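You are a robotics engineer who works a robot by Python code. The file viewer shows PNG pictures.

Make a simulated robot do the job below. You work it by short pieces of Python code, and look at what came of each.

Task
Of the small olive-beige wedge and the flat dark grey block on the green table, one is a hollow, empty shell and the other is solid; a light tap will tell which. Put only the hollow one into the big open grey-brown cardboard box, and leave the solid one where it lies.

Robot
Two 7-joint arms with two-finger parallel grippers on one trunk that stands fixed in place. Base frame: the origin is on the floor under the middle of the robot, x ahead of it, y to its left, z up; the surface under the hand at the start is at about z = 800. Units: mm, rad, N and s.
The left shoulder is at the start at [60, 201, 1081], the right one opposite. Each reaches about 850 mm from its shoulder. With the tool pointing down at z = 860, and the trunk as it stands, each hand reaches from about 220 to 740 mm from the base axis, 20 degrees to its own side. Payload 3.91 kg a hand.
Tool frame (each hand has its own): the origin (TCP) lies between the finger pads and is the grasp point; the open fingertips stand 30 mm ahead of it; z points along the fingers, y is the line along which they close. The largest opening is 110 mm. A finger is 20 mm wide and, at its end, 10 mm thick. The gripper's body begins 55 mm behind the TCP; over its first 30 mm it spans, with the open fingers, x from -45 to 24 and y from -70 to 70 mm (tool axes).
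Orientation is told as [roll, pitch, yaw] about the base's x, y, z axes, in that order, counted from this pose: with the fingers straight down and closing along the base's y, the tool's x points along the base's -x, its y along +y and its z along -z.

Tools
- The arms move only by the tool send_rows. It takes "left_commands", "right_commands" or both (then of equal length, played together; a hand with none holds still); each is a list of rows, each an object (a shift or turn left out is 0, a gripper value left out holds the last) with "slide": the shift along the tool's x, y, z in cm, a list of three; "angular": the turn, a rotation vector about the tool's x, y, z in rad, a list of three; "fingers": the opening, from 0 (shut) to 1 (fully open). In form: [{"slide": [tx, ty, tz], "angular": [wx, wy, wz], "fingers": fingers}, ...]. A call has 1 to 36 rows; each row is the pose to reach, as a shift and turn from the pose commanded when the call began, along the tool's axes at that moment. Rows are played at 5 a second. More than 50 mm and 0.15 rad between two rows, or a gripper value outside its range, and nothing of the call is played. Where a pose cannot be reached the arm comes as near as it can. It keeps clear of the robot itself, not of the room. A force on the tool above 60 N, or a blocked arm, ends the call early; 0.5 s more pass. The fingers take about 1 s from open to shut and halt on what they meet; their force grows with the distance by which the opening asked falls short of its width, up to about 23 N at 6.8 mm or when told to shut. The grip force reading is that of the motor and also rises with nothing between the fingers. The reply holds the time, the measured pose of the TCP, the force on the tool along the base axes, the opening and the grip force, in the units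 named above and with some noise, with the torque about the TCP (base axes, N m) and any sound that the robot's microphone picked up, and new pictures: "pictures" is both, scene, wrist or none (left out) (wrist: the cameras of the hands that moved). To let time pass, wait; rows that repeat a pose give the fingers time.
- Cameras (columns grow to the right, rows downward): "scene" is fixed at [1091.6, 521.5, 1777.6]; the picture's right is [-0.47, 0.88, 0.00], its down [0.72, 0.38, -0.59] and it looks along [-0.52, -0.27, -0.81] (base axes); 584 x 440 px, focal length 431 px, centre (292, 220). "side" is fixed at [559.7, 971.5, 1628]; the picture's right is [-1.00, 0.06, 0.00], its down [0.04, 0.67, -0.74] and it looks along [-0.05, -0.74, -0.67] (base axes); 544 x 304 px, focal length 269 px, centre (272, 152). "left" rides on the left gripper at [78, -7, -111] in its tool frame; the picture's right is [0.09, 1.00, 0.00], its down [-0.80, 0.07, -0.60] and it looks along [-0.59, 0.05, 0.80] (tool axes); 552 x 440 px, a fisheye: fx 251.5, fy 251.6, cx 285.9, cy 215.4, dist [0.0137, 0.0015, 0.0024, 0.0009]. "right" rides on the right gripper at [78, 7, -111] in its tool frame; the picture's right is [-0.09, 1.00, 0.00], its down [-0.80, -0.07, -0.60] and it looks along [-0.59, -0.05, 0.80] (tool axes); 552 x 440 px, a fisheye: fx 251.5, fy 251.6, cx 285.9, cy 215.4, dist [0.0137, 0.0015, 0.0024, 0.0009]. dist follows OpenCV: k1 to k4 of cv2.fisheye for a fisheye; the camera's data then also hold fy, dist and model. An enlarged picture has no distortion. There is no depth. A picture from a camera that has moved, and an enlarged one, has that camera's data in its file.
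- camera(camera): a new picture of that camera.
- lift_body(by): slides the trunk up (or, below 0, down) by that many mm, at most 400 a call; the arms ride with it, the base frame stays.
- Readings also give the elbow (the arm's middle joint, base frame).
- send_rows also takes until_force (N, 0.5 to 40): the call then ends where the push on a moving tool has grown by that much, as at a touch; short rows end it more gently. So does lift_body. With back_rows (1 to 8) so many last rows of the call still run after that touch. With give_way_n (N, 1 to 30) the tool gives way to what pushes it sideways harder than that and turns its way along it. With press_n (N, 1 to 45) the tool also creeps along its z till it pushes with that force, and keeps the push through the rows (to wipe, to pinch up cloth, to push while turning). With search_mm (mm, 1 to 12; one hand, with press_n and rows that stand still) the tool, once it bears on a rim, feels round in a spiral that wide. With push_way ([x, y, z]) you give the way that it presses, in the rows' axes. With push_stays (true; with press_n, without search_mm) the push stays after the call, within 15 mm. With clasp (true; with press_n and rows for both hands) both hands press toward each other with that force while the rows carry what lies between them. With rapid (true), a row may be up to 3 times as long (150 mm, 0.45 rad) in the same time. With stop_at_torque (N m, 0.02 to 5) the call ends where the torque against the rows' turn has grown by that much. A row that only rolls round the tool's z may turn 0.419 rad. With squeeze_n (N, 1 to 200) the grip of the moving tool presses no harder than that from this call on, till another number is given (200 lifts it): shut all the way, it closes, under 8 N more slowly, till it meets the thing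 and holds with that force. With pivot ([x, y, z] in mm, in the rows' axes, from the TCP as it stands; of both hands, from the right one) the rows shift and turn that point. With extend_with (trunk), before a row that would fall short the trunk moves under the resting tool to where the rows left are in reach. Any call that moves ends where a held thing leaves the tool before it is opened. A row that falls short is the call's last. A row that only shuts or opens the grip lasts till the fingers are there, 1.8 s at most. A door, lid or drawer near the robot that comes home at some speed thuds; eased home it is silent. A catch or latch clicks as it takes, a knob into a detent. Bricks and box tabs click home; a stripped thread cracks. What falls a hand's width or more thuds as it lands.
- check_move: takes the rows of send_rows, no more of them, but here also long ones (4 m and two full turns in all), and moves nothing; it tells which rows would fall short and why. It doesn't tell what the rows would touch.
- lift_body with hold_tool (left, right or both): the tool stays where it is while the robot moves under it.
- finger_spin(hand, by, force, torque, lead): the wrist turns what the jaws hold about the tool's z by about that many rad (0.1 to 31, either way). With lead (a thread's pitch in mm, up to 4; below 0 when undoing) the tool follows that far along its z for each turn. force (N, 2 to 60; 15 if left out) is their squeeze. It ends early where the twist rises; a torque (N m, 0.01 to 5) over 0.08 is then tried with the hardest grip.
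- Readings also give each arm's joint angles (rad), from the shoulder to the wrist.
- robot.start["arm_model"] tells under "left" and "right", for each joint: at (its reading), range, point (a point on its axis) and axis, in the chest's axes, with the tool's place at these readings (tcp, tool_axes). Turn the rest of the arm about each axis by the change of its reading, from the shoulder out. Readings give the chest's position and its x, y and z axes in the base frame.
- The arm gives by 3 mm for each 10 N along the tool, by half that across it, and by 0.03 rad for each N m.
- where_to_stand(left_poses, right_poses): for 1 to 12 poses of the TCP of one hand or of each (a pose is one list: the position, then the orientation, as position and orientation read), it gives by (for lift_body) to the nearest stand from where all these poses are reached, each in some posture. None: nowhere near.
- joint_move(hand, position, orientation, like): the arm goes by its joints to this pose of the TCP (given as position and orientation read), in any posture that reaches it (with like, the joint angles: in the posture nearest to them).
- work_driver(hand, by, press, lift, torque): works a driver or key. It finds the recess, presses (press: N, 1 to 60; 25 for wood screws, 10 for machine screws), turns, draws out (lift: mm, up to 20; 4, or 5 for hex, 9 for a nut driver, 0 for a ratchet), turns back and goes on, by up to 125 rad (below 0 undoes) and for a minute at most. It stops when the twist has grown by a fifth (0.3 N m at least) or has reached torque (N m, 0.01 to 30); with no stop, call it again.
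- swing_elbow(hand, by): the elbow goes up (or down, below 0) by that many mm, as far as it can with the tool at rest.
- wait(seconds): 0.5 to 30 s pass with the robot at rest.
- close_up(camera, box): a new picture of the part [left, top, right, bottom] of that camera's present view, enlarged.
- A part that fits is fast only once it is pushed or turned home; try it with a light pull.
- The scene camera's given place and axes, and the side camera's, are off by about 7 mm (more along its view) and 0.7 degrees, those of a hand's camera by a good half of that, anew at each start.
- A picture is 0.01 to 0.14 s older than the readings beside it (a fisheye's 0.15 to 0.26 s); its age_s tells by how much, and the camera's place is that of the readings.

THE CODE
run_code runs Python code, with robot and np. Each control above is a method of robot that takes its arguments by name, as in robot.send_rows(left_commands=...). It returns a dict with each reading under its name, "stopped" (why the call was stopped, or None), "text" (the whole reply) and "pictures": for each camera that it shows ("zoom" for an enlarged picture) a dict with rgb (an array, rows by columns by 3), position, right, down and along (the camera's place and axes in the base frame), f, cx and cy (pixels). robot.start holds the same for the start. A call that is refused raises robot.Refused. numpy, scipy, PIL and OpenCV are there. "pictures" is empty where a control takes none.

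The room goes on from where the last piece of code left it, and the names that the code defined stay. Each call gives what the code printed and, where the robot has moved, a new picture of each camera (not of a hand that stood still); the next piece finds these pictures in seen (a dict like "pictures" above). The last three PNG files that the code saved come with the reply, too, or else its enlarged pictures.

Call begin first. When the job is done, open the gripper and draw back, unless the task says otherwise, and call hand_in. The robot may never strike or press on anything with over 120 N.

Request:
begin()

```text
The code runs in /workdir/runs/start0.
time_s: 0.0
left_position: [310.7, 481.8, 1239.8]
left_orientation: [-0.001, 0.001, 0.001]
left_wrist_force: [0.2, 0.5, -0.1]
left_wrist_torque: [0.02, 0.01, -0.02]
left_opening: 109.9
left_grip_force: 0.0
left_joint angles: [0.464, -0.033, -0.037, 1.276, -0.309, 1.719, -0.576]
left_elbow: [49.9, 310.1, 1400.4]
right_position: [374.0, 47.9, 1239.6]
right_orientation: [0.0, 0.003, 0.0]
right_wrist_force: [0.0, -0.1, -0.2]
right_wrist_torque: [0.04, -0.02, 0.01]
right_opening: 110.2
right_grip_force: 0.1
right_joint angles: [-0.887, 0.511, -0.058, 1.176, -0.206, 1.714, 0.829]
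right_elbow: [164.2, -182.5, 1401.0]
trunk travel left (down, up): [-525.0, 65.0]
chest position: [0.7, 0.7, 1080.8]
chest axes: [[1.0, 0.0002, -0.0012], [-0.0002, 1.0, -0.0011], [0.0012, 0.0011, 1.0]]
at 0 s; pictures: scene, right, left, side
```

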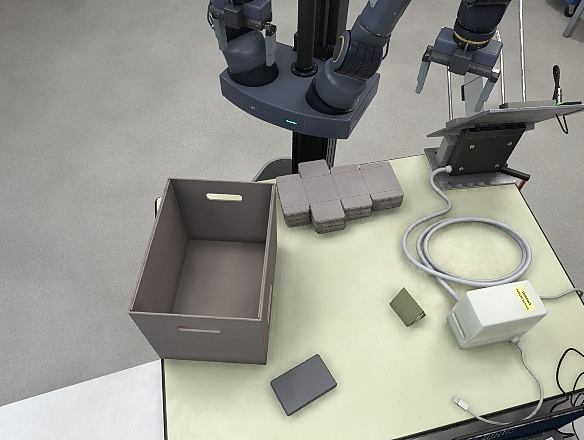

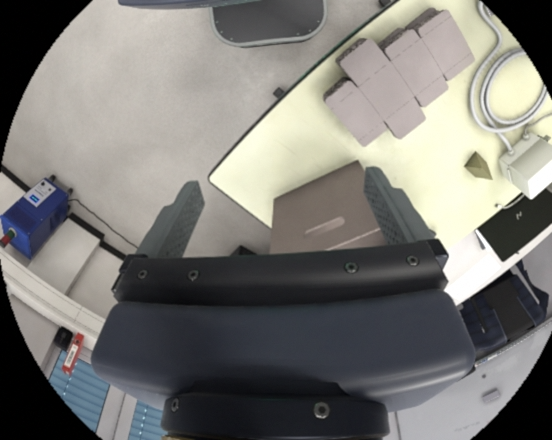

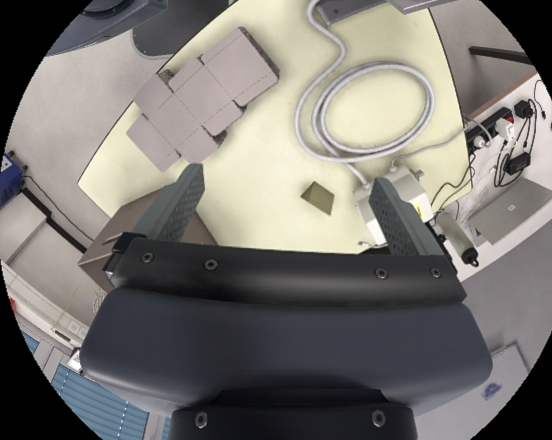

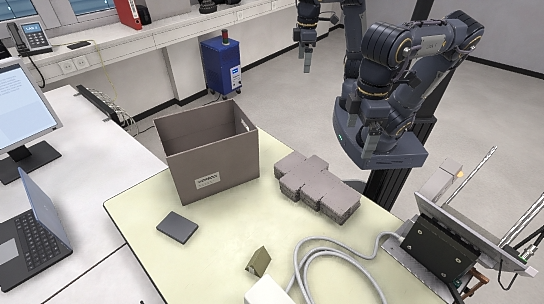

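```python
from PIL import Image
print(robot.start.keys())
for k,v in robot.start['pictures'].items():
    print(k, {a:(b if a!='rgb' else b.shape) for a,b in v.items()})
Z={}
Z['sw']=robot.close_up(camera='scene', box=[370,275,450,340])['pictures']['zoom']
Z['sb']=robot.close_up(camera='scene', box=[255,340,355,425])['pictures']['zoom']
Z['dw']=robot.close_up(camera='side', box=[230,235,290,290])['pictures']['zoom']
for k,v in Z.items():
    print(k, {a:(b if a!='rgb' else b.shape) for a,b in v.items()})
print(robot.start['arm_model'])
```

```text
dict_keys(['stopped', 'text', 'time_s', 'left_position', 'left_orientation', 'left_wrist_force', 'left_wrist_torque', 'left_opening', 'left_grip_force', 'left_joint angles', 'left_elbow', 'right_position', 'right_orientation', 'right_wrist_force', 'right_wrist_torque', 'right_opening', 'right_grip_force', 'right_joint angles', 'right_elbow', 'trunk travel left (down, up)', 'chest position', 'chest axes', 'pictures', 'arm_model'])
scene {'position': array([1091.6,  521.5, 1777.6]), 'right': array([-0.4662,  0.8847,  0.    ]), 'down': array([ 0.7164,  0.3776, -0.5867]), 'along': array([-0.519 , -0.2735, -0.8098]), 'f': 431.4, 'cx': 292.0, 'cy': 220.0, 'age_s': 0.073, 'rgb': (440, 584, 3)}
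right {'position': array([ 297.5,   54.7, 1351.8]), 'right': array([ 8.780e-02,  9.961e-01, -9.000e-04]), 'down': array([ 0.8018, -0.0702,  0.5935]), 'along': array([ 0.5911, -0.0529, -0.8048]), 'f': 251.5, 'cx': 285.9, 'cy': 215.4, 'fy': 251.6, 'dist': array([0.0137, 0.0015, 0.0024, 0.0009]), 'model': 'fisheye', 'age_s': 0.204, 'rgb': (440, 552, 3)}
left {'position': array([ 231.8,  475.6, 1350.8]), 'right': array([-0.0881,  0.9961, -0.0027]), 'down': array([0.8014, 0.0724, 0.5936]), 'along': array([ 0.5915,  0.0502, -0.8048]), 'f': 251.5, 'cx': 285.9, 'cy': 215.4, 'fy': 251.6, 'dist': array([0.0137, 0.0015, 0.0024, 0.0009]), 'model': 'fisheye', 'age_s': 0.233, 'rgb': (440, 552, 3)}
side {'position': array([ 559.7,  971.5, 1628. ]), 'right': array([-0.9981,  0.0616,  0.    ]), 'down': array([ 0.0411,  0.6665, -0.7444]), 'along': array([-0.0458, -0.743 , -0.6678]), 'f': 268.8, 'cx': 272.0, 'cy': 152.0, 'age_s': 0.079, 'rgb': (304, 544, 3)}
sw {'position': array([1091.6,  521.5, 1777.6]), 'right': array([-0.4662,  0.8847,  0.    ]), 'down': array([ 0.7164,  0.3776, -0.5867]), 'along': array([-0.519 , -0.2735, -0.8098]), 'f': 2920.5, 'cx': -506.8, 'cy': -372.3, 'age_s': 0.073, 'rgb': (440, 584, 3)}
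sb {'position': array([1091.6,  521.5, 1777.6]), 'right': array([-0.4662,  0.8847,  0.    ]), 'down': array([ 0.7164,  0.3776, -0.5867]), 'along': array([-0.519 , -0.2735, -0.8098]), 'f': 2233.3, 'cx': 224.7, 'cy': -621.2, 'age_s': 0.073, 'rgb': (440, 584, 3)}
dw {'position': array([ 559.7,  971.5, 1628. ]), 'right': array([-0.9981,  0.0616,  0.    ]), 'down': array([ 0.0411,  0.6665, -0.7444]), 'along': array([-0.0458, -0.743 , -0.6678]), 'f': 1485.8, 'cx': 338.3, 'cy': -458.8, 'age_s': 0.079, 'rgb': (304, 544, 3)}
{'left': {'at': [0.46496, -0.03368, -0.03735, 1.27496, -0.30962, 1.71897, -0.57648], 'range': [[-2.25147, 2.25147], [-1.46608, 2.05949], [-2.56563, 2.56563], [0.03491, 2.6529], [-2.86234, 2.86234], [-2.00713, 2.00713], [-3.00197, 3.00197]], 'point': [[58.9, 145.2, -150.7], [58.7, 200.2, 0.5], [55.6, 233.4, 96.3], [48.2, 310.9, 319.7], [131.0, 364.7, 334.6], [306.8, 479.1, 366.2], [306.9, 479.1, 296.2]], 'axis': [[-0.0011, 0.3419, 0.9398], [-0.448, 0.84, -0.3061], [0.0312, -0.3275, -0.9444], [-0.4811, 0.8232, -0.3014], [-0.829, -0.539, -0.1491], [-0.5451, 0.8384, -0.0001], [-0.0012, -0.0007, 1.0]], 'slides': [False, False, False, False, False, False, False], 'tcp': [307.1, 479.2, 161.2], 'tool_axes': [[-1.0, 0.0, -0.0012], [0.0, 1.0, 0.0007], [0.0012, 0.0007, -1.0]]}, 'right': {'at': [-0.88715, 0.51121, -0.05847, 1.1767, -0.20647, 1.71391, 0.82868], 'range': [[-2.25147, 2.25147], [-1.46608, 2.05949], [-2.56563, 2.56563], [0.03491, 2.6529], [-2.86234, 2.86234], [-2.00713, 2.00713], [-3.00197, 3.00197]], 'point': [[58.9, -147.2, -151.1], [58.7, -202.6, 0.1], [89.9, -196.9, 96.4], [162.8, -183.6, 321.1], [229.5, -110.7, 335.5], [371.2, 44.1, 366.2], [371.3, 44.2, 296.2]], 'axis': [[0.0011, 0.3439, -0.939], [-0.7755, 0.5931, 0.2163], [0.3079, 0.0562, 0.9498], [-0.742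, 0.639, 0.2028], [0.6681, 0.7299, 0.1446], [-0.7377, 0.6752, -0.0001], [0.0014, 0.0015, -1.0]], 'slides': [False, False, False, False, False, False, False], 'tcp': [371.5, 44.4, 161.2], 'tool_axes': [[-1.0, -0.0009, -0.0014], [-0.0009, 1.0, 0.0015], [0.0014, 0.0015, -1.0]]}}
at 0 s; pictures: 002_zoom.png, 003_zoom.png, 004_zoom.png
```

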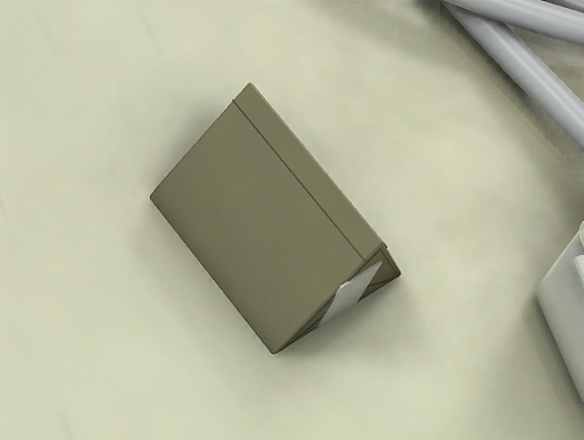

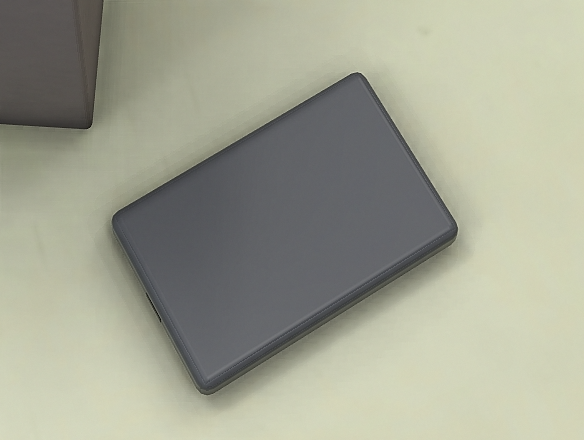

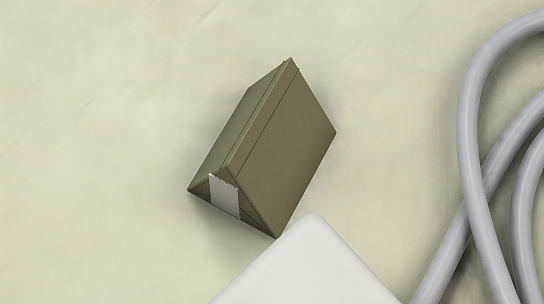

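```python
import cv2
from scipy.spatial.transform import Rotation as Rot
np.set_printoptions(precision=1, suppress=True)
def ray(c,u,v):
    if c.get('model')=='fisheye':
        K=np.array([[c['f'],0,c['cx']],[0,c['fy'],c['cy']],[0,0,1.]])
        p=cv2.fisheye.undistortPoints(np.array([[[u,v]]],float),K,np.array(c['dist'],float))[0,0]
        x,y=p
    else:
        x=(u-c['cx'])/c['f']; y=(v-c['cy'])/c['f']
    d=x*np.array(c['right'])+y*np.array(c['down'])+np.array(c['along'])
    return np.array(c['position'],float), d/np.linalg.norm(d)
def onz(c,u,v,z):
    o,d=ray(c,u,v); return o+d*(z-o[2])/d[2]
def tri(*obs):
    A=np.zeros((3,3));b=np.zeros(3);rs=[]
    for c,u,v in obs:
        o,d=ray(c,u,v);M=np.eye(3)-np.outer(d,d);A+=M;b+=M@o;rs.append((o,M))
    p=np.linalg.solve(A,b)
    return p,[round(float(np.linalg.norm(M@(p-o))),1) for o,M in rs]
def proj(c,p):
    q=np.array(p,float)-np.array(c['position'])
    x,y,z=q@np.array(c['right']),q@np.array(c['down']),q@np.array(c['along'])
    if c.get('model')=='fisheye':
        r=np.hypot(x,y);th=np.arctan2(r,z);k=c['dist']
        td=th*(1+k[0]*th**2+k[1]*th**4+k[2]*th**6+k[3]*th**8)
        return np.array([c['f']*td*x/r+c['cx'],c['fy']*td*y/r+c['cy']])
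    return np.array([c['f']*x/z+c['cx'],c['f']*y/z+c['cy']])
print('ridge near',tri((Z['sw'],384,245),(Z['dw'],226,166)))
print('ridge far',tri((Z['sw'],250,84),(Z['dw'],291,58)))
print('b1',tri((Z['sw'],275,353),(Z['dw'],187,190)))
print('b2',tri((Z['sw'],401,274),(Z['dw'],277,238)))
print(onz(Z['sw'],150,198,800),onz(Z['dw'],337,133,800))
Z['db']=robot.close_up(camera='side', box=[145,200,215,255])['pictures']['zoom']
Z['dx']=robot.close_up(camera='side', box=[135,90,280,215])['pictures']['zoom']
Z['sx']=robot.close_up(camera='scene', box=[110,160,310,380])['pictures']['zoom']
```

```text
ridge near (array([593.3, 600. , 857.3]), [5.1, 5.1])
ridge far (array([556.6, 539.9, 856.5]), [5.1, 5.1])
b1 (array([618. , 583.8, 797.6]), [5.4, 5.4])
b2 (array([568.4, 613.6, 797.2]), [5.0, 5.0])
[579.8 520.7 800. ] [535.2 561.4 800. ]
at 0 s; pictures: 005_zoom.png, 006_zoom.png, 007_zoom.png
```

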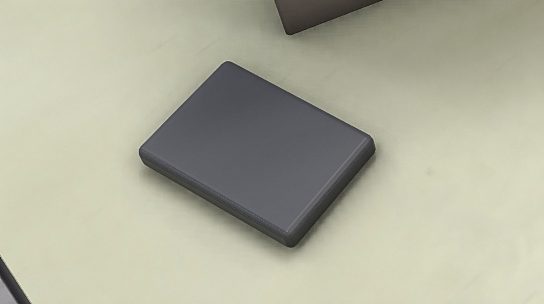

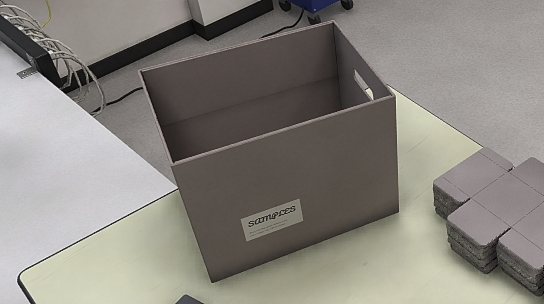

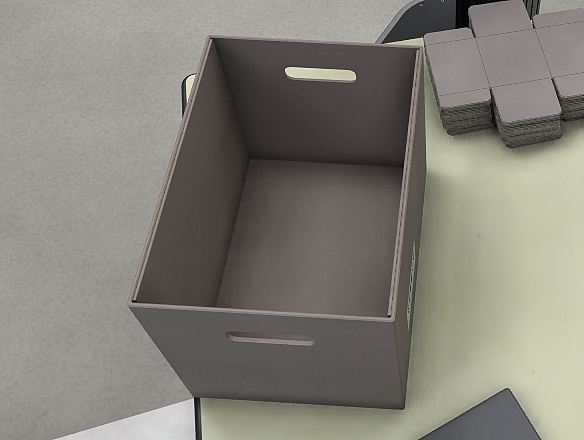

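```python
sx,dx,sb,db=Z['sx'],Z['dx'],Z['sb'],Z['db']
rim=[tri((sx,395,320),(dx,171,165)),tri((sx,130,305),(dx,138,70)),tri((sx,209,36),(dx,333,21)),tri((sx,421,46),(dx,395,96))]
for r in rim: print(r)
print('bottom',tri((sx,404,408),(dx,212,282)))
for a,b in [((356,75),(372,141)),((455,231),(291,234)),((205,386),(140,152)),((114,219),(227,63))]:
    print(tri((sb,*a),(db,*b)))
print(robot.where_to_stand(left_poses=[[575,570,860,0,0,0],[830,420,840,0,0,0]]))
print(robot.where_to_stand(left_poses=[[830,420,840,0,-0.4,0]]))
```

```text
(array([ 850.4,  334.8, 1054.1]), [4.6, 4.6])
(array([ 948.8,  119.1, 1056.3]), [4.3, 4.3])
(array([ 659.3,  -14.9, 1053.5]), [5.8, 5.8])
(array([ 559. ,  198.1, 1049.7]), [5.3, 5.3])
bottom (array([852.3, 331.7, 804.7]), [5.9, 5.9])
(array([781.3, 424.7, 810.9]), [5.8, 5.8])
(array([820.7, 489. , 813.1]), [4.3, 4.3])
(array([923.7, 426.4, 814.7]), [5.8, 5.8])
(array([884.1, 361.9, 814.8]), [5.6, 5.6])
{'stopped': None, 'text': 'by: None', 'by': None, 'pictures': {}}
{'stopped': None, 'text': 'by: None', 'by': None, 'pictures': {}}
at 0 s; pictures: scene, side
```

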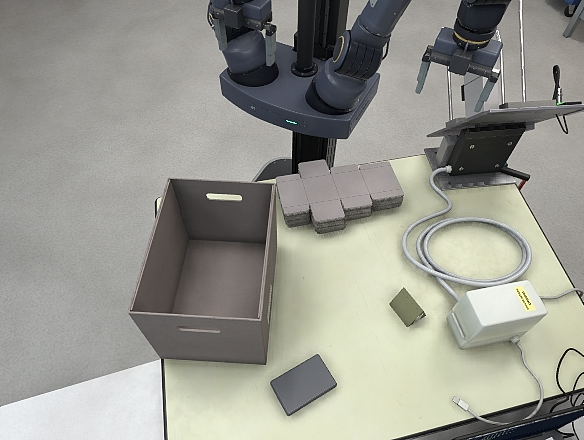

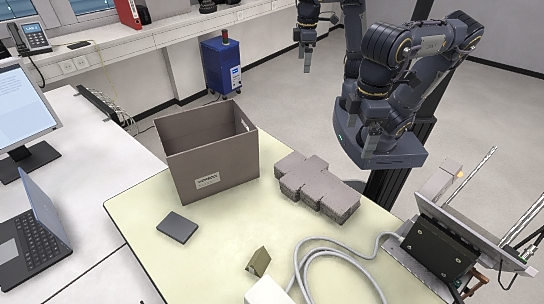

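```python
R0=np.diag([-1.,1,-1])
def RfromO(o): return Rot.from_euler('xyz',o).as_matrix()@R0
def OfromR(R): return Rot.from_matrix(R@R0.T).as_euler('xyz')
for p in [[575,570,860],[575,570,830],[575,570,950]]:
    print(p,[robot.where_to_stand(left_poses=[p+[0,0,y]])['by'] for y in (0,-0.55,1.0)])
for p in [[800,440,825],[820,430,825],[852,425,825]]:
    print(p,[(pt,robot.where_to_stand(left_poses=[p+[0,-pt,0.3]])['by']) for pt in (0,0.2,0.4,0.5,0.6,0.7,0.8,0.9,1.0)])
for p in [[700,150,1120],[700,150,900],[680,130,850]]:
    print(p,[(pt,robot.where_to_stand(left_poses=[p+[0,-pt,0.]])['by']) for pt in (0,0.2,0.4)])
```

```text
[575, 570, 860] [None, None, None]
[575, 570, 830] [None, None, None]
[575, 570, 950] [None, None, None]
[800, 440, 825] [(0, None), (0.2, None), (0.4, None), (0.5, None), (0.6, None), (0.7, None), (0.8, None), (0.9, None), (1.0, -100.0)]
[820, 430, 825] [(0, None), (0.2, None), (0.4, None), (0.5, None), (0.6, None), (0.7, None), (0.8, None), (0.9, None), (1.0, None)]
[852, 425, 825] [(0, None), (0.2, None), (0.4, None), (0.5, None), (0.6, None), (0.7, None), (0.8, None), (0.9, None), (1.0, None)]
[700, 150, 1120] [(0, None), (0.2, None), (0.4, 0.0)]
[700, 150, 900] [(0, None), (0.2, 0.0), (0.4, 0.0)]
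[680, 130, 850] [(0, None), (0.2, 0.0), (0.4, 0.0)]
at 0 s; pictures: scene, side
```

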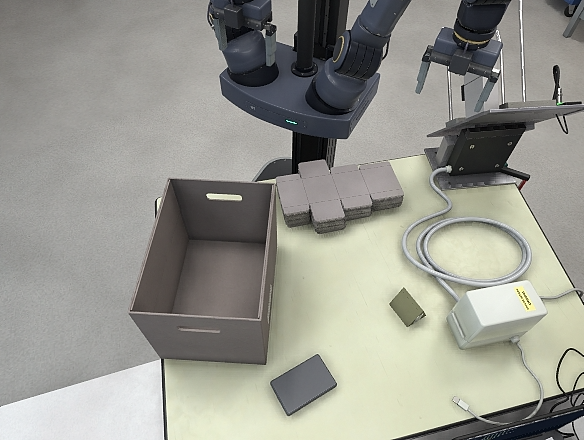

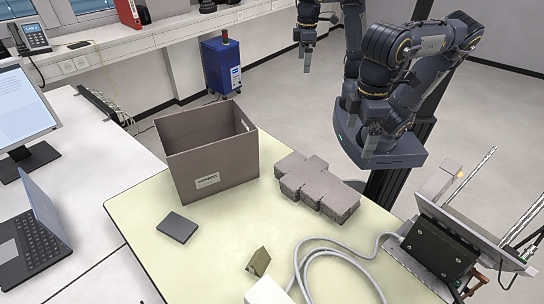

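```python
AM=robot.start['arm_model']
def fk(q,side='left',chest=np.array([0.7,0.7,1080.8]),pts=False):
    m=AM[side];T=np.eye(4);P=[]
    for i in range(7):
        a=np.array(m['axis'][i]);a=a/np.linalg.norm(a);p=np.array(m['point'][i])
        P.append((T@np.r_[p,1])[:3]+chest)
        R=Rot.from_rotvec(a*(q[i]-m['at'][i])).as_matrix()
        M=np.eye(4);M[:3,:3]=R;M[:3,3]=p-R@p
        T=T@M
    pos=(T@np.r_[m['tcp'],1])[:3]+chest
    R=T[:3,:3]@np.array(m['tool_axes']).T
    return (pos,R,P) if pts else (pos,R)
q=list(AM['left']['at'])
for e in (0.035,0.2,0.3,0.4,0.5,0.6,0.8,1.0):
    q[3]=e;p,R,P=fk(q,pts=True);print(e,np.linalg.norm(P[5]-P[1]))
def lean(az,t,yaw):
    # tool leaning by t toward azimuth az (tip ahead)
    ax=np.array([np.sin(az),-np.cos(az),0])
    return Rot.from_rotvec(ax*t).as_matrix()@Rot.from_euler('z',yaw).as_matrix()@R0
def wts(p,R): return robot.where_to_stand(left_poses=[list(map(float,p))+list(map(float,OfromR(R)))])['by']
for az in (-0.55,0.62):
    print(az,[(t,wts([575,570,830],lean(az,t,-0.55))) for t in (0.05,0.1,0.15,0.2,0.3,0.4,0.5,0.6)])
for x in (740,760,780,800,820):
    print(x,[(t,wts([x,420,835],lean(0.29,t,0.29))) for t in (0.4,0.5,0.6,0.7,0.8,0.9,1.0,1.1,1.2)])
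```

```text
0.035 649.8882044734236
0.2 646.7466148837734
0.3 642.7023742534369
0.4 637.0544115122782
0.5 629.8169161791335
0.6 621.0080750489291
0.8 598.7688249357439
1.0 570.5602662143084
-0.55 [(0.05, None), (0.1, None), (0.15, None), (0.2, None), (0.3, 0.0), (0.4, 0.0), (0.5, 0.0), (0.6, 0.0)]
0.62 [(0.05, None), (0.1, 0.0), (0.15, 0.0), (0.2, 0.0), (0.3, 0.0), (0.4, 0.0), (0.5, 0.0), (0.6, 0.0)]
740 [(0.4, None), (0.5, -100.0), (0.6, 0.0), (0.7, -100.0), (0.8, -100.0), (0.9, -100.0), (1.0, -100.0), (1.1, -100.0), (1.2, -100.0)]
760 [(0.4, None), (0.5, None), (0.6, None), (0.7, -100.0), (0.8, -100.0), (0.9, -100.0), (1.0, -100.0), (1.1, -100.0), (1.2, -100.0)]
780 [(0.4, None), (0.5, None), (0.6, None), (0.7, None), (0.8, -100.0), (0.9, -100.0), (1.0, -100.0), (1.1, -100.0), (1.2, -100.0)]
800 [(0.4, None), (0.5, None), (0.6, None), (0.7, None), (0.8, None), (0.9, -100.0), (1.0, -100.0), (1.1, -100.0), (1.2, -100.0)]
820 [(0.4, None), (0.5, None), (0.6, None), (0.7, None), (0.8, None), (0.9, None), (1.0, None), (1.1, -100.0), (1.2, -100.0)]
at 0 s; pictures: scene, side
```

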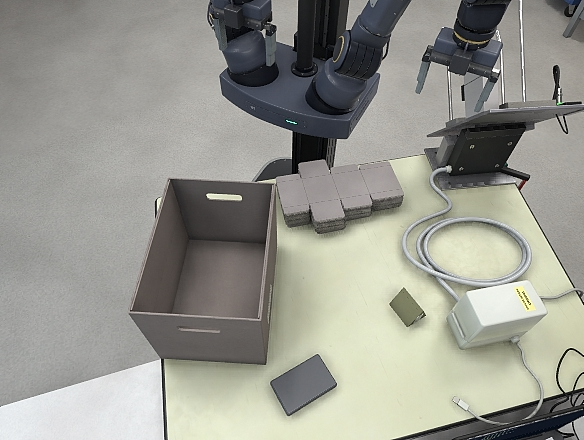

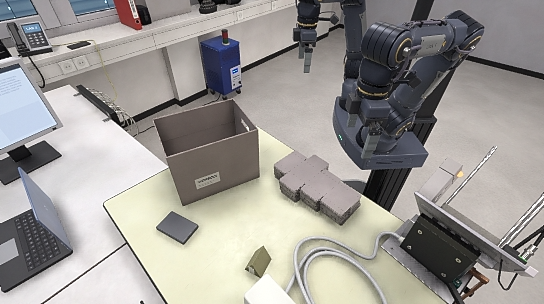

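```python
last=dict(robot.start)
def pose(r=None):
    r=r or last
    return np.array(r['left_position'],float),RfromO(r['left_orientation'])
def mkrows(p1,R1,step=30,astep=0.1,fingers=None,p0R0=None,hold=0):
    p0,Ra=p0R0 or pose()
    d=Ra.T@(np.array(p1,float)-p0); w=Rot.from_matrix(Ra.T@R1).as_rotvec()
    n=int(max(1,np.ceil(np.linalg.norm(d)/step),np.ceil(np.linalg.norm(w)/astep)))
    rows=[]
    for s in list(np.arange(1,n+1)/n)+[1.0]*hold:
        r={'slide':[float(x) for x in d*s/10],'angular':[float(x) for x in w*s]}
        if fingers is not None: r['fingers']=fingers
        rows.append(r)
    return rows
def send(rows,**kw):
    global last
    last=robot.send_rows(left_commands=rows,**kw);return last
def brief(r=None):
    r=r or last
    print('\n'.join(l for l in r['text'].split('\n') if not l.startswith(('right_','chest axes','trunk travel'))))
def goto(p1,R1,step=30,astep=0.1,fingers=None,hold=0,check=True,**kw):
    rows=mkrows(p1,R1,step,astep,fingers,hold=hold)
    if check:
        c=robot.check_move(left_commands=rows); print('check:',c['text'])
    return send(rows,**kw)
Rv=lean(0.62,0.2,-0.4)
rows=mkrows([520,530,1010],Rv)
print(robot.check_move(left_commands=rows))
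send(rows);brief()
```

```text
{'stopped': None, 'text': 'every row is in reach', 'every row is in reach': '', 'pictures': {}}
time_s: 3.5
left_position: [520.3, 528.1, 1011.0]
left_orientation: [0.166, -0.105, -0.407]
left_wrist_force: [-0.6, -0.3, 0.1]
left_wrist_torque: [0.0, 0.0, 0.04]
left_opening: 109.9
left_grip_force: 0.1
left_joint angles: [0.499, 0.56, -0.023, 1.197, -0.351, 1.025, -0.812]
left_elbow: [219.1, 381.7, 1318.4]
left joints allow a turn about the tool's z of: [2.443, -4.538]
chest position: [2.4, 1.0, 1080.2]
at 3 s; pictures: scene, left, side
```

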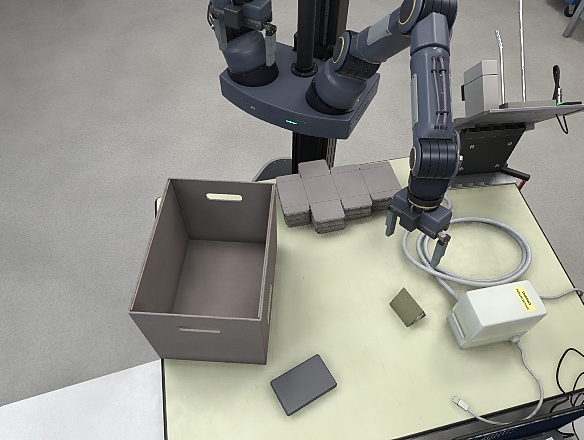

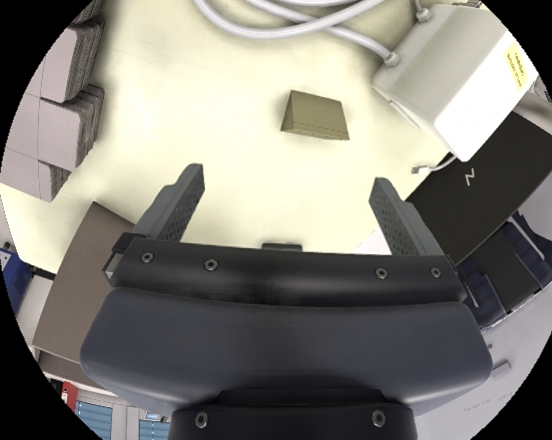

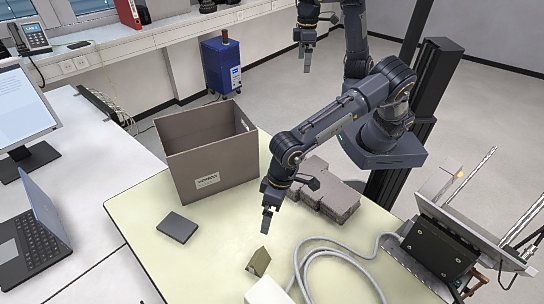

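```python
Z['w1']=robot.close_up(camera='left', box=[265,75,365,155])['pictures']['zoom']
goto([560,550,935],lean(0.62,0.2,-0.5));brief()
robot.wait(seconds=0.5)
c=robot.camera(camera='left')['pictures']['left']
u,v=proj(c,[575,570,835]);print(u,v)
Z['w2']=robot.close_up(camera='left', box=[int(u-75),int(v-60),int(u+75),int(v+60)])['pictures']['zoom']
```

```text
check: every row is in reach
time_s: 4.6
left_position: [557.9, 552.1, 935.5]
left_orientation: [0.186, -0.088, -0.509]
left_wrist_force: [0.4, -0.5, 0.0]
left_wrist_torque: [-0.02, 0.01, 0.04]
left_opening: 109.9
left_grip_force: 0.1
left_joint angles: [0.552, 0.787, -0.005, 1.023, -0.361, 0.956, -0.934]
left_elbow: [263.6, 399.7, 1262.3]
left joints allow a turn about the tool's z of: [2.269, -4.363]
chest position: [2.5, 1.0, 1080.2]
293.15270783993117 141.95426973135352
at 5 s; pictures: scene, left, side, 122_zoom.png, 127_zoom.png
```

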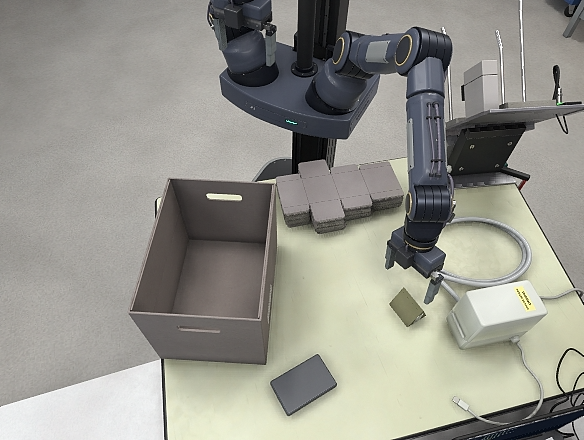

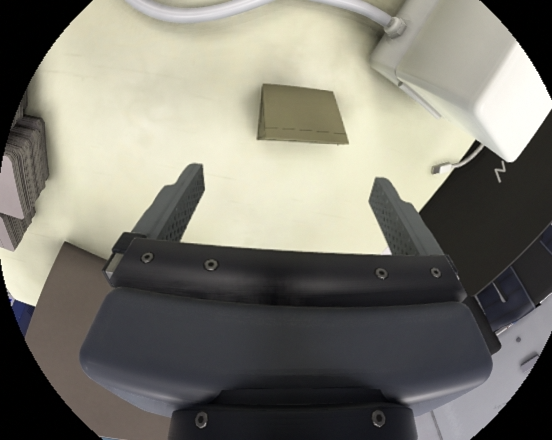

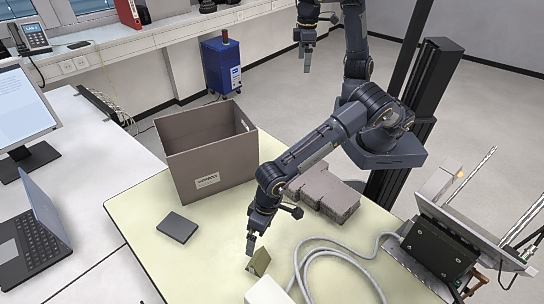

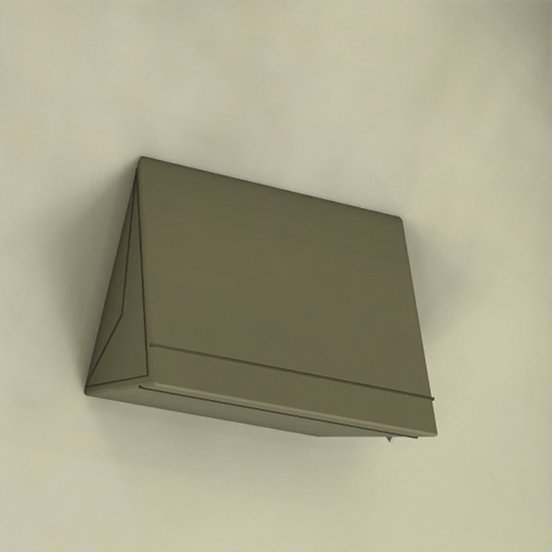

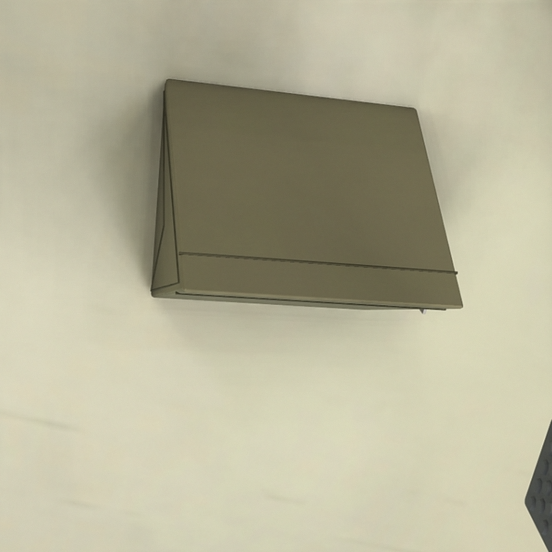

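```python
w1,w2,sw,dw=Z['w1'],Z['w2'],Z['sw'],Z['dw']
print(w1['position'],w2['position'])
F={'ridgeR':[(w1,153,384),(w2,182,290),(sw,250,84),(dw,291,58)],
   'ridgeL':[(w1,437,434),(w2,462,306),(sw,384,245),(dw,226,166)],
   'nearR':[(w1,140,157),(w2,166,80),(dw,337,133)],
   'nearL':[(w1,402,217),(w2,416,109),(sw,401,274),(dw,277,238)],
   'farR':[(w1,85,392),(w2,151,294),(sw,150,198)]}
for k,o in F.items():
    print(k,tri(*o),tri(*o[:2]))
    z=857 if 'ridge' in k else 800
    print('   ',[onz(*a,z) for a in o])
```

```text
[ 425.6  539.7 1111.5] [ 466.4  570.2 1036.5]
ridgeR (array([553.6, 546.4, 854.6]), [7.2, 6.0, 10.1, 6.9]) (array([547.9, 552.8, 860.8]), [0.2, 0.2])
    [array([549.5, 553. , 857. ]), array([549.9, 552.4, 857. ]), array([552.5, 536.6, 857. ]), array([559.9, 544.6, 857. ])]
ridgeL (array([589.5, 607.1, 857.4]), [7.4, 6.8, 10.5, 7.4]) (array([579.1, 610.4, 868. ]), [0.2, 0.2])
    [array([585.9, 613.5, 857. ]), array([586.7, 613.2, 857. ]), array([589. , 596.6, 857. ]), array([596.6, 604.1, 857. ])]
nearR (array([527.5, 566.1, 798.7]), [4.9, 4.2, 9.1]) (array([524. , 568.4, 796.4]), [0.4, 0.4])
    [array([522.5, 568.3, 800. ]), array([523.4, 568.2, 800. ]), array([535.2, 561.4, 800. ])]
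nearL (array([563.8, 621.4, 798.6]), [8.4, 7.7, 11.2, 8.3]) (array([562.9, 630.3, 790.6]), [0.5, 0.5])
    [array([558.5, 627.9, 800. ]), array([559.5, 627.8, 800. ]), array([565.8, 610. , 800. ]), array([571.6, 619. , 800. ])]
farR (array([576.4, 531.7, 791.8]), [6.2, 4.9, 11.1]) (array([572.2, 538. , 801.4]), [0.3, 0.3])
    [array([572.6, 538. , 800. ]), array([573.1, 537.7, 800. ]), array([579.8, 520.7, 800. ])]
at 5 s; pictures: none, as the robot has not moved
```

```python
Wc=np.array([568,583,857.])
Rt=lean(0.75,0.12,-0.543)
def tcp_for_tip(tip,R,L=30): return np.array(tip,float)-R[:,2]*L
send([{'fingers':0.0}]*3)
goto(tcp_for_tip(Wc+[0,0,25],Rt),Rt,step=12,hold=2);brief()
robot.close_up(camera='side', box=[225,215,295,290])
robot.close_up(camera='scene', box=[370,260,450,340])
```

```text
check: every row is in reach
time_s: 8.1
left_position: [567.0, 580.5, 910.6]
left_orientation: [0.119, -0.039, -0.545]
left_wrist_force: [0.0, -0.8, -0.6]
left_mean force: [0.25, -0.21, -0.16]
left_wrist_torque: [0.01, 0.0, 0.0]
left_opening: 0.0
left_grip_force: 18.0
left_joint angles: [0.597, 0.953, 0.014, 0.747, -0.342, 1.133, -1.052]
left_elbow: [287.7, 411.2, 1210.3]
left joints allow a turn about the tool's z of: [2.094, -4.363]
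chest position: [2.7, 1.1, 1080.2]
at 8 s; pictures: scene, left, side, 132_zoom.png, 133_zoom.png
```

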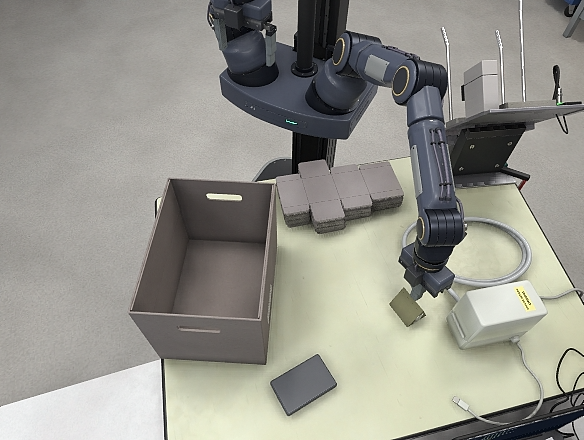

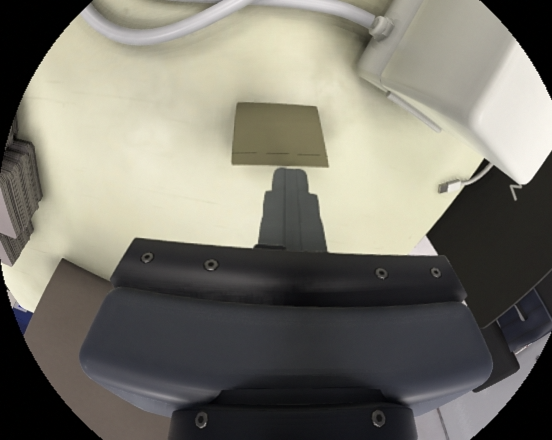

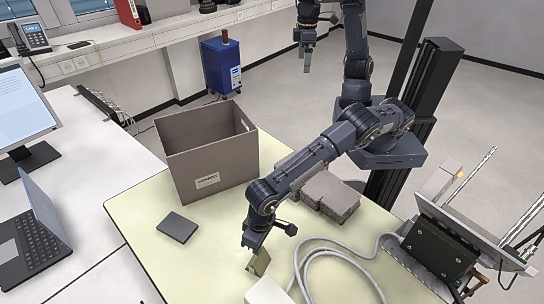

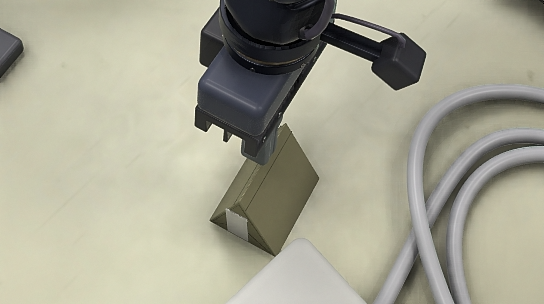

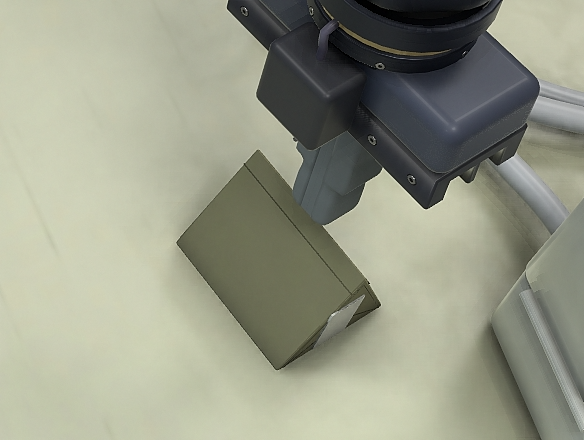

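```python
from PIL import ImageDraw
p,R=pose()
a=robot.close_up(camera='side', box=[240,230,285,275])['pictures']['zoom']
b=robot.close_up(camera='scene', box=[385,275,440,325])['pictures']['zoom']
c=robot.close_up(camera='left', box=[215,85,355,225])['pictures']['zoom']
Z['a3'],Z['b3'],Z['w3']=a,b,c
def draw(c,pts,name,col='red'):
    im=Image.fromarray(c['rgb']);d=ImageDraw.Draw(im)
    for q in pts:
        u,v=proj(c,q);d.ellipse([u-2,v-2,u+2,v+2],outline=col)
    im.save(name)
tips=[p+R@np.array([x,y,30]) for x in(-10,10) for y in (-10,10)]
rid=[[549.7,552.7,857],[586.3,613.3,857]]
draw(a,tips+rid,'a.png');draw(b,tips+rid,'b.png');draw(c,tips+rid,'c.png')
print(tips)
```

```text
[array([573.3, 569.2, 880. ]), array([583.5, 586.3, 882.4]), array([556.2, 579.6, 879.3]), array([566.4, 596.6, 881.6])]
at 8 s; pictures: a.png, b.png, c.png
```

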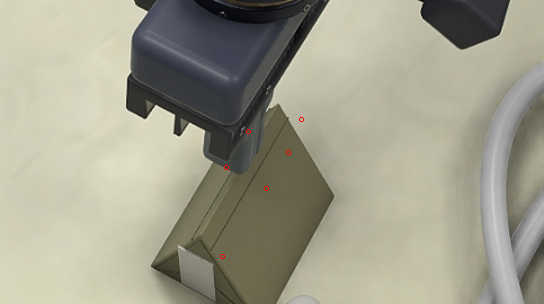

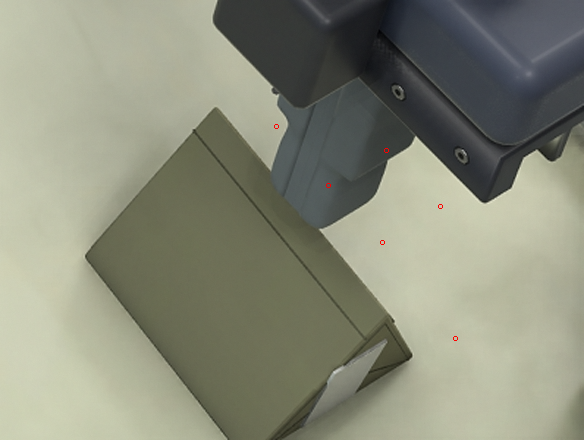

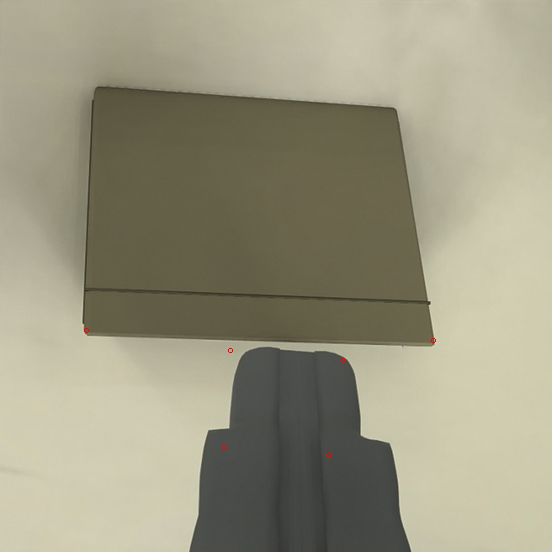

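```python
def tap(depth,force=2.0,step=6,back=15,dirn=(0,0,-1)):
    p,R=pose();d=R.T@np.array(dirn,float)
    n=int(np.ceil(depth/step))
    rows=[{'slide':[float(x) for x in d*depth*(i+1)/n/10]} for i in range(n)]
    rows+=[{'slide':[float(x) for x in d*(depth-back)/10]}]
    return send(rows,until_force=force,back_rows=1)
tap(34);print(last['text'])
```

```text
time_s: 10.4
left_position: [567.9, 579.0, 908.8]
left_orientation: [0.119, -0.039, -0.545]
left_wrist_force: [-0.5, 0.4, 1.0]
left_wrist_torque: [0.01, -0.01, 0.02]
left_opening: 0.0
left_grip_force: 18.2
left_joint angles: [0.595, 0.953, 0.012, 0.75, -0.342, 1.126, -1.051]
left_elbow: [287.7, 411.2, 1210.3]
right_position: [373.9, 47.8, 1239.5]
right_orientation: [-0.002, 0.003, 0.0]
right_wrist_force: [0.7, -0.4, 0.0]
right_wrist_torque: [0.0, -0.01, 0.01]
right_opening: 110.2
right_grip_force: 0.1
right_joint angles: [-0.888, 0.508, -0.058, 1.18, -0.206, 1.714, 0.831]
right_elbow: [163.6, -181.3, 1404.5]
left joints allow a turn about the tool's z of: [2.094, -4.363]
a touch in row 5; it went on from row 7
trunk travel left (down, up): [-525.0, 65.0]
chest position: [2.7, 1.1, 1080.2]
chest axes: [[1.0, 0.0, -0.002], [0.0, 1.0, -0.0014], [0.002, 0.0014, 1.0]]
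at 10 s; pictures: scene, side
```

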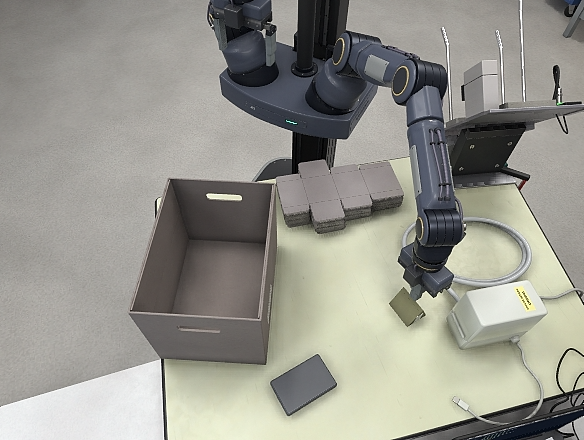

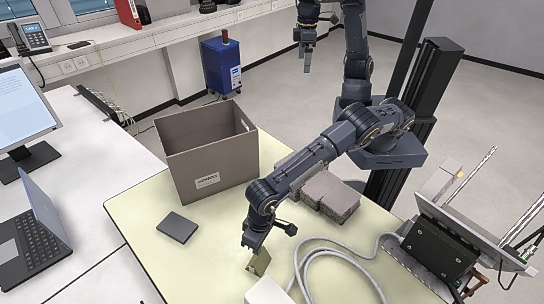

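```python
p,R=pose()
goto(p+[0,0,-9],R,step=9,check=False);print(last['left_position'],last['left_wrist_force'])
p,R=pose()
goto(p+[0,0,-12],R,step=1,check=False,until_force=1.5);brief();print(last['stopped'])
last=robot.wait(seconds=0.6);brief()
pc,Rc=pose()
goto(pc+[0,0,20],Rc,step=10,check=False);brief()
robot.close_up(camera='left', box=[215,85,355,225])
```

```text
[566.2, 580.3, 898.5] [-0.2, 0.3, -0.4]
time_s: 13.3
left_position: [565.5, 580.1, 893.3]
left_orientation: [0.119, -0.039, -0.545]
left_wrist_force: [0.3, -0.3, 1.9]
left_wrist_torque: [-0.07, -0.04, 0.01]
left_opening: 0.0
left_grip_force: 18.0
left_joint angles: [0.604, 0.976, 0.01, 0.754, -0.342, 1.1, -1.051]
left_elbow: [287.8, 417.0, 1202.6]
left joints allow a turn about the tool's z of: [2.094, -4.363]
chest position: [2.6, 1.0, 1080.2]
stopped in row 8 (left hand): the force on the tool changed by as much as was asked; the commanded pose now lies on the row's line, as far along as the tool got
stopped in row 8 (left hand): the force on the tool changed by as much as was asked; the commanded pose now lies on the row's line, as far along as the tool got
time_s: 13.9
left_position: [565.5, 580.2, 893.3]
left_orientation: [0.119, -0.039, -0.545]
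left_wrist_force: [-0.3, 0.3, 1.2]
left_mean force: [0.35, -0.47, 1.28]
left_wrist_torque: [-0.04, 0.01, -0.02]
left_opening: 0.0
left_grip_force: 18.7
left_joint angles: [0.604, 0.976, 0.01, 0.756, -0.342, 1.1, -1.051]
left_elbow: [287.8, 417.0, 1202.6]
chest position: [2.6, 1.0, 1080.2]
time_s: 14.9
left_position: [566.4, 578.3, 913.4]
left_orientation: [0.119, -0.039, -0.545]
left_wrist_force: [0.3, 1.1, 0.0]
left_wrist_torque: [0.01, 0.03, 0.01]
left_opening: 0.0
left_grip_force: 18.2
left_joint angles: [0.593, 0.942, 0.01, 0.759, -0.34, 1.129, -1.049]
left_elbow: [287.8, 408.9, 1215.4]
left joints allow a turn about the tool's z of: [2.094, -4.363]
chest position: [2.6, 1.1, 1080.2]
at 15 s; pictures: scene, left, side, 144_zoom.png
```

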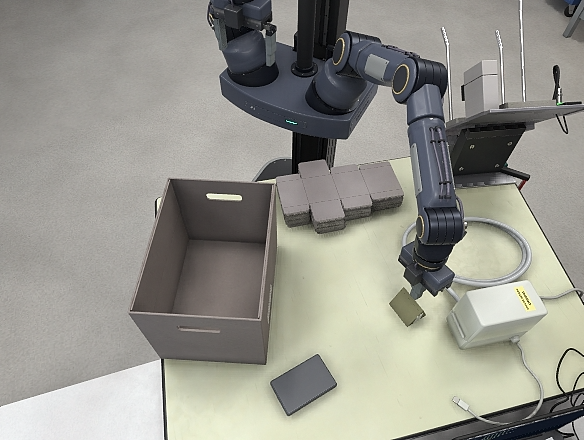

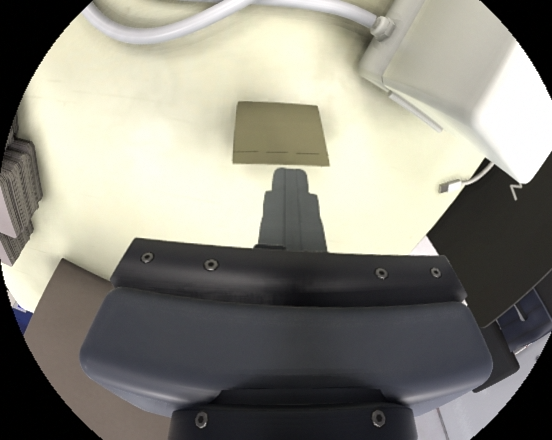

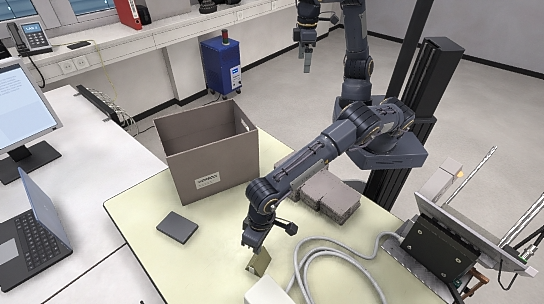

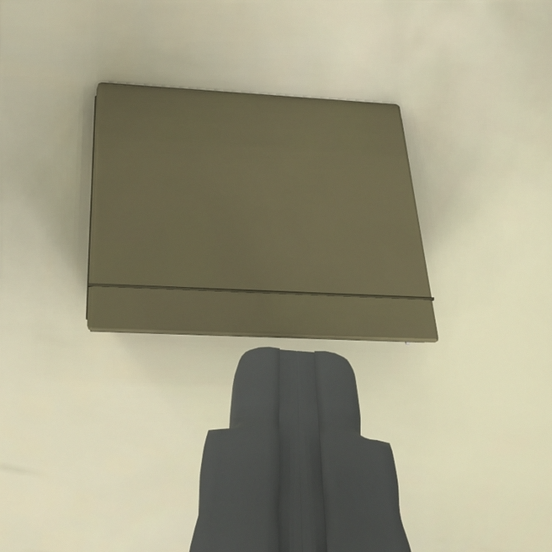

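```python
def knock(depths,dirn=(0,0,-1),**kw):
    p,R=pose();d=R.T@np.array(dirn,float)
    return send([{'slide':[float(x) for x in d*s/10]} for s in depths],**kw)
h=pose()[0][2]-893.6
knock([h+2,h+2,0,0]);print(last['text'])
```

```text
time_s: 16.0
left_position: [565.8, 579.0, 912.8]
left_orientation: [0.119, -0.039, -0.545]
left_wrist_force: [-0.2, -0.2, 0.5]
left_wrist_torque: [-0.02, 0.03, 0.0]
left_opening: 0.0
left_grip_force: 18.1
left_joint angles: [0.595, 0.948, 0.009, 0.749, -0.339, 1.134, -1.054]
left_elbow: [285.5, 412.0, 1214.0]
right_position: [374.0, 48.0, 1239.5]
right_orientation: [-0.002, 0.003, 0.0]
right_wrist_force: [0.4, 0.0, -0.6]
right_wrist_torque: [0.01, -0.01, 0.0]
right_opening: 110.2
right_grip_force: 0.2
right_joint angles: [-0.888, 0.508, -0.058, 1.18, -0.206, 1.714, 0.831]
right_elbow: [163.6, -181.3, 1404.5]
left joints allow a turn about the tool's z of: [2.094, -4.363]
trunk travel left (down, up): [-525.0, 65.0]
chest position: [2.7, 1.2, 1080.2]
chest axes: [[1.0, 0.0, -0.002], [0.0, 1.0, -0.0014], [0.002, 0.0014, 1.0]]
at 16 s; pictures: scene, side
```

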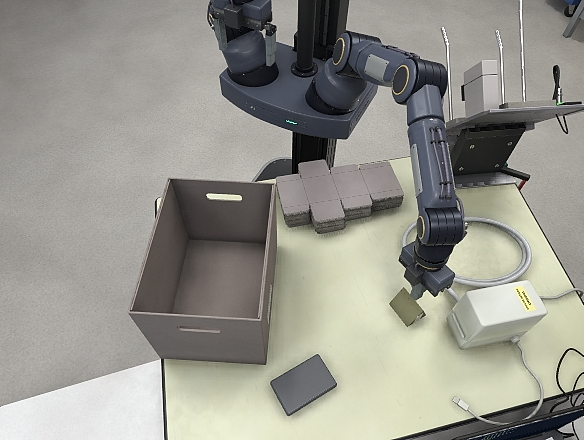

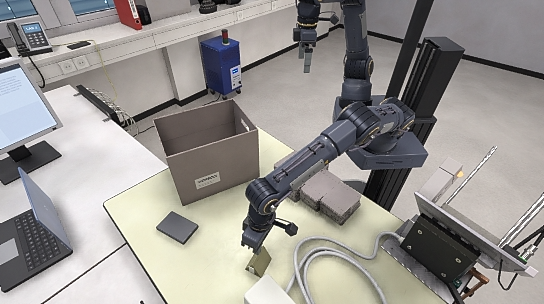

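```python
def extra(r=None):
    r=r or last
    std=set(robot.start.keys())
    print({k:v for k,v in r.items() if k not in std and 'joints allow' not in k}, r['stopped'], r['left_position'], r['left_wrist_force'])
h=pose()[0][2]-893.6
knock([h+4,h+4,0,0]);extra()
print(last['text'][-500:])
```

```text
{} None [567.6, 577.8, 913.1] [0.0, 0.1, 0.4]
7.7, 1239.5]
right_orientation: [-0.002, 0.003, 0.0]
right_wrist_force: [0.4, -0.3, 0.0]
right_wrist_torque: [0.01, 0.01, 0.0]
right_opening: 110.2
right_grip_force: 0.0
right_joint angles: [-0.888, 0.508, -0.058, 1.18, -0.206, 1.714, 0.831]
right_elbow: [163.6, -181.3, 1404.5]
left joints allow a turn about the tool's z of: [2.094, -4.363]
trunk travel left (down, up): [-525.0, 65.0]
chest position: [2.5, 0.9, 1080.1]
chest axes: [[1.0, 0.0, -0.0019], [0.0, 1.0, -0.0012], [0.0019, 0.0012, 1.0]]
at 17 s; pictures: scene, side
```

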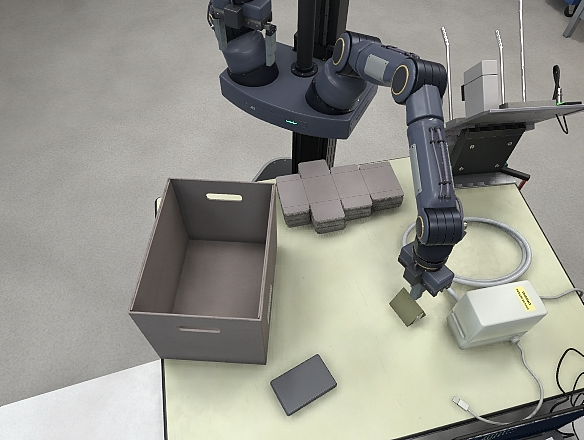

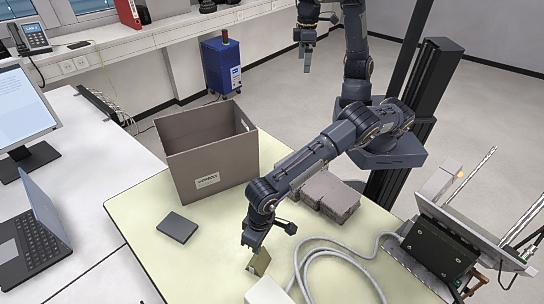

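```python
p,R=pose()
goto([566.5,580,893.6+32],Rt,step=10,check=False,hold=1)
def news(r=None):
    r=r or last
    return [l for l in r['text'].split('\n') if not l.startswith(('right_','left_','chest','trunk travel','left joints','time_s'))]
for o in (5,7,9):
    h=pose()[0][2]-893.6
    knock([h+o,0,0]);print(o,h,news(),last['left_position'])
    if news(): break
robot.close_up(camera='left', box=[215,85,355,225])
```

```text
5 31.299999999999955 [] [566.5, 582.2, 924.8]
7 31.199999999999932 [] [568.9, 582.4, 926.2]
9 32.60000000000002 [] [566.5, 582.1, 925.1]
at 21 s; pictures: scene, left, side, 154_zoom.png
```

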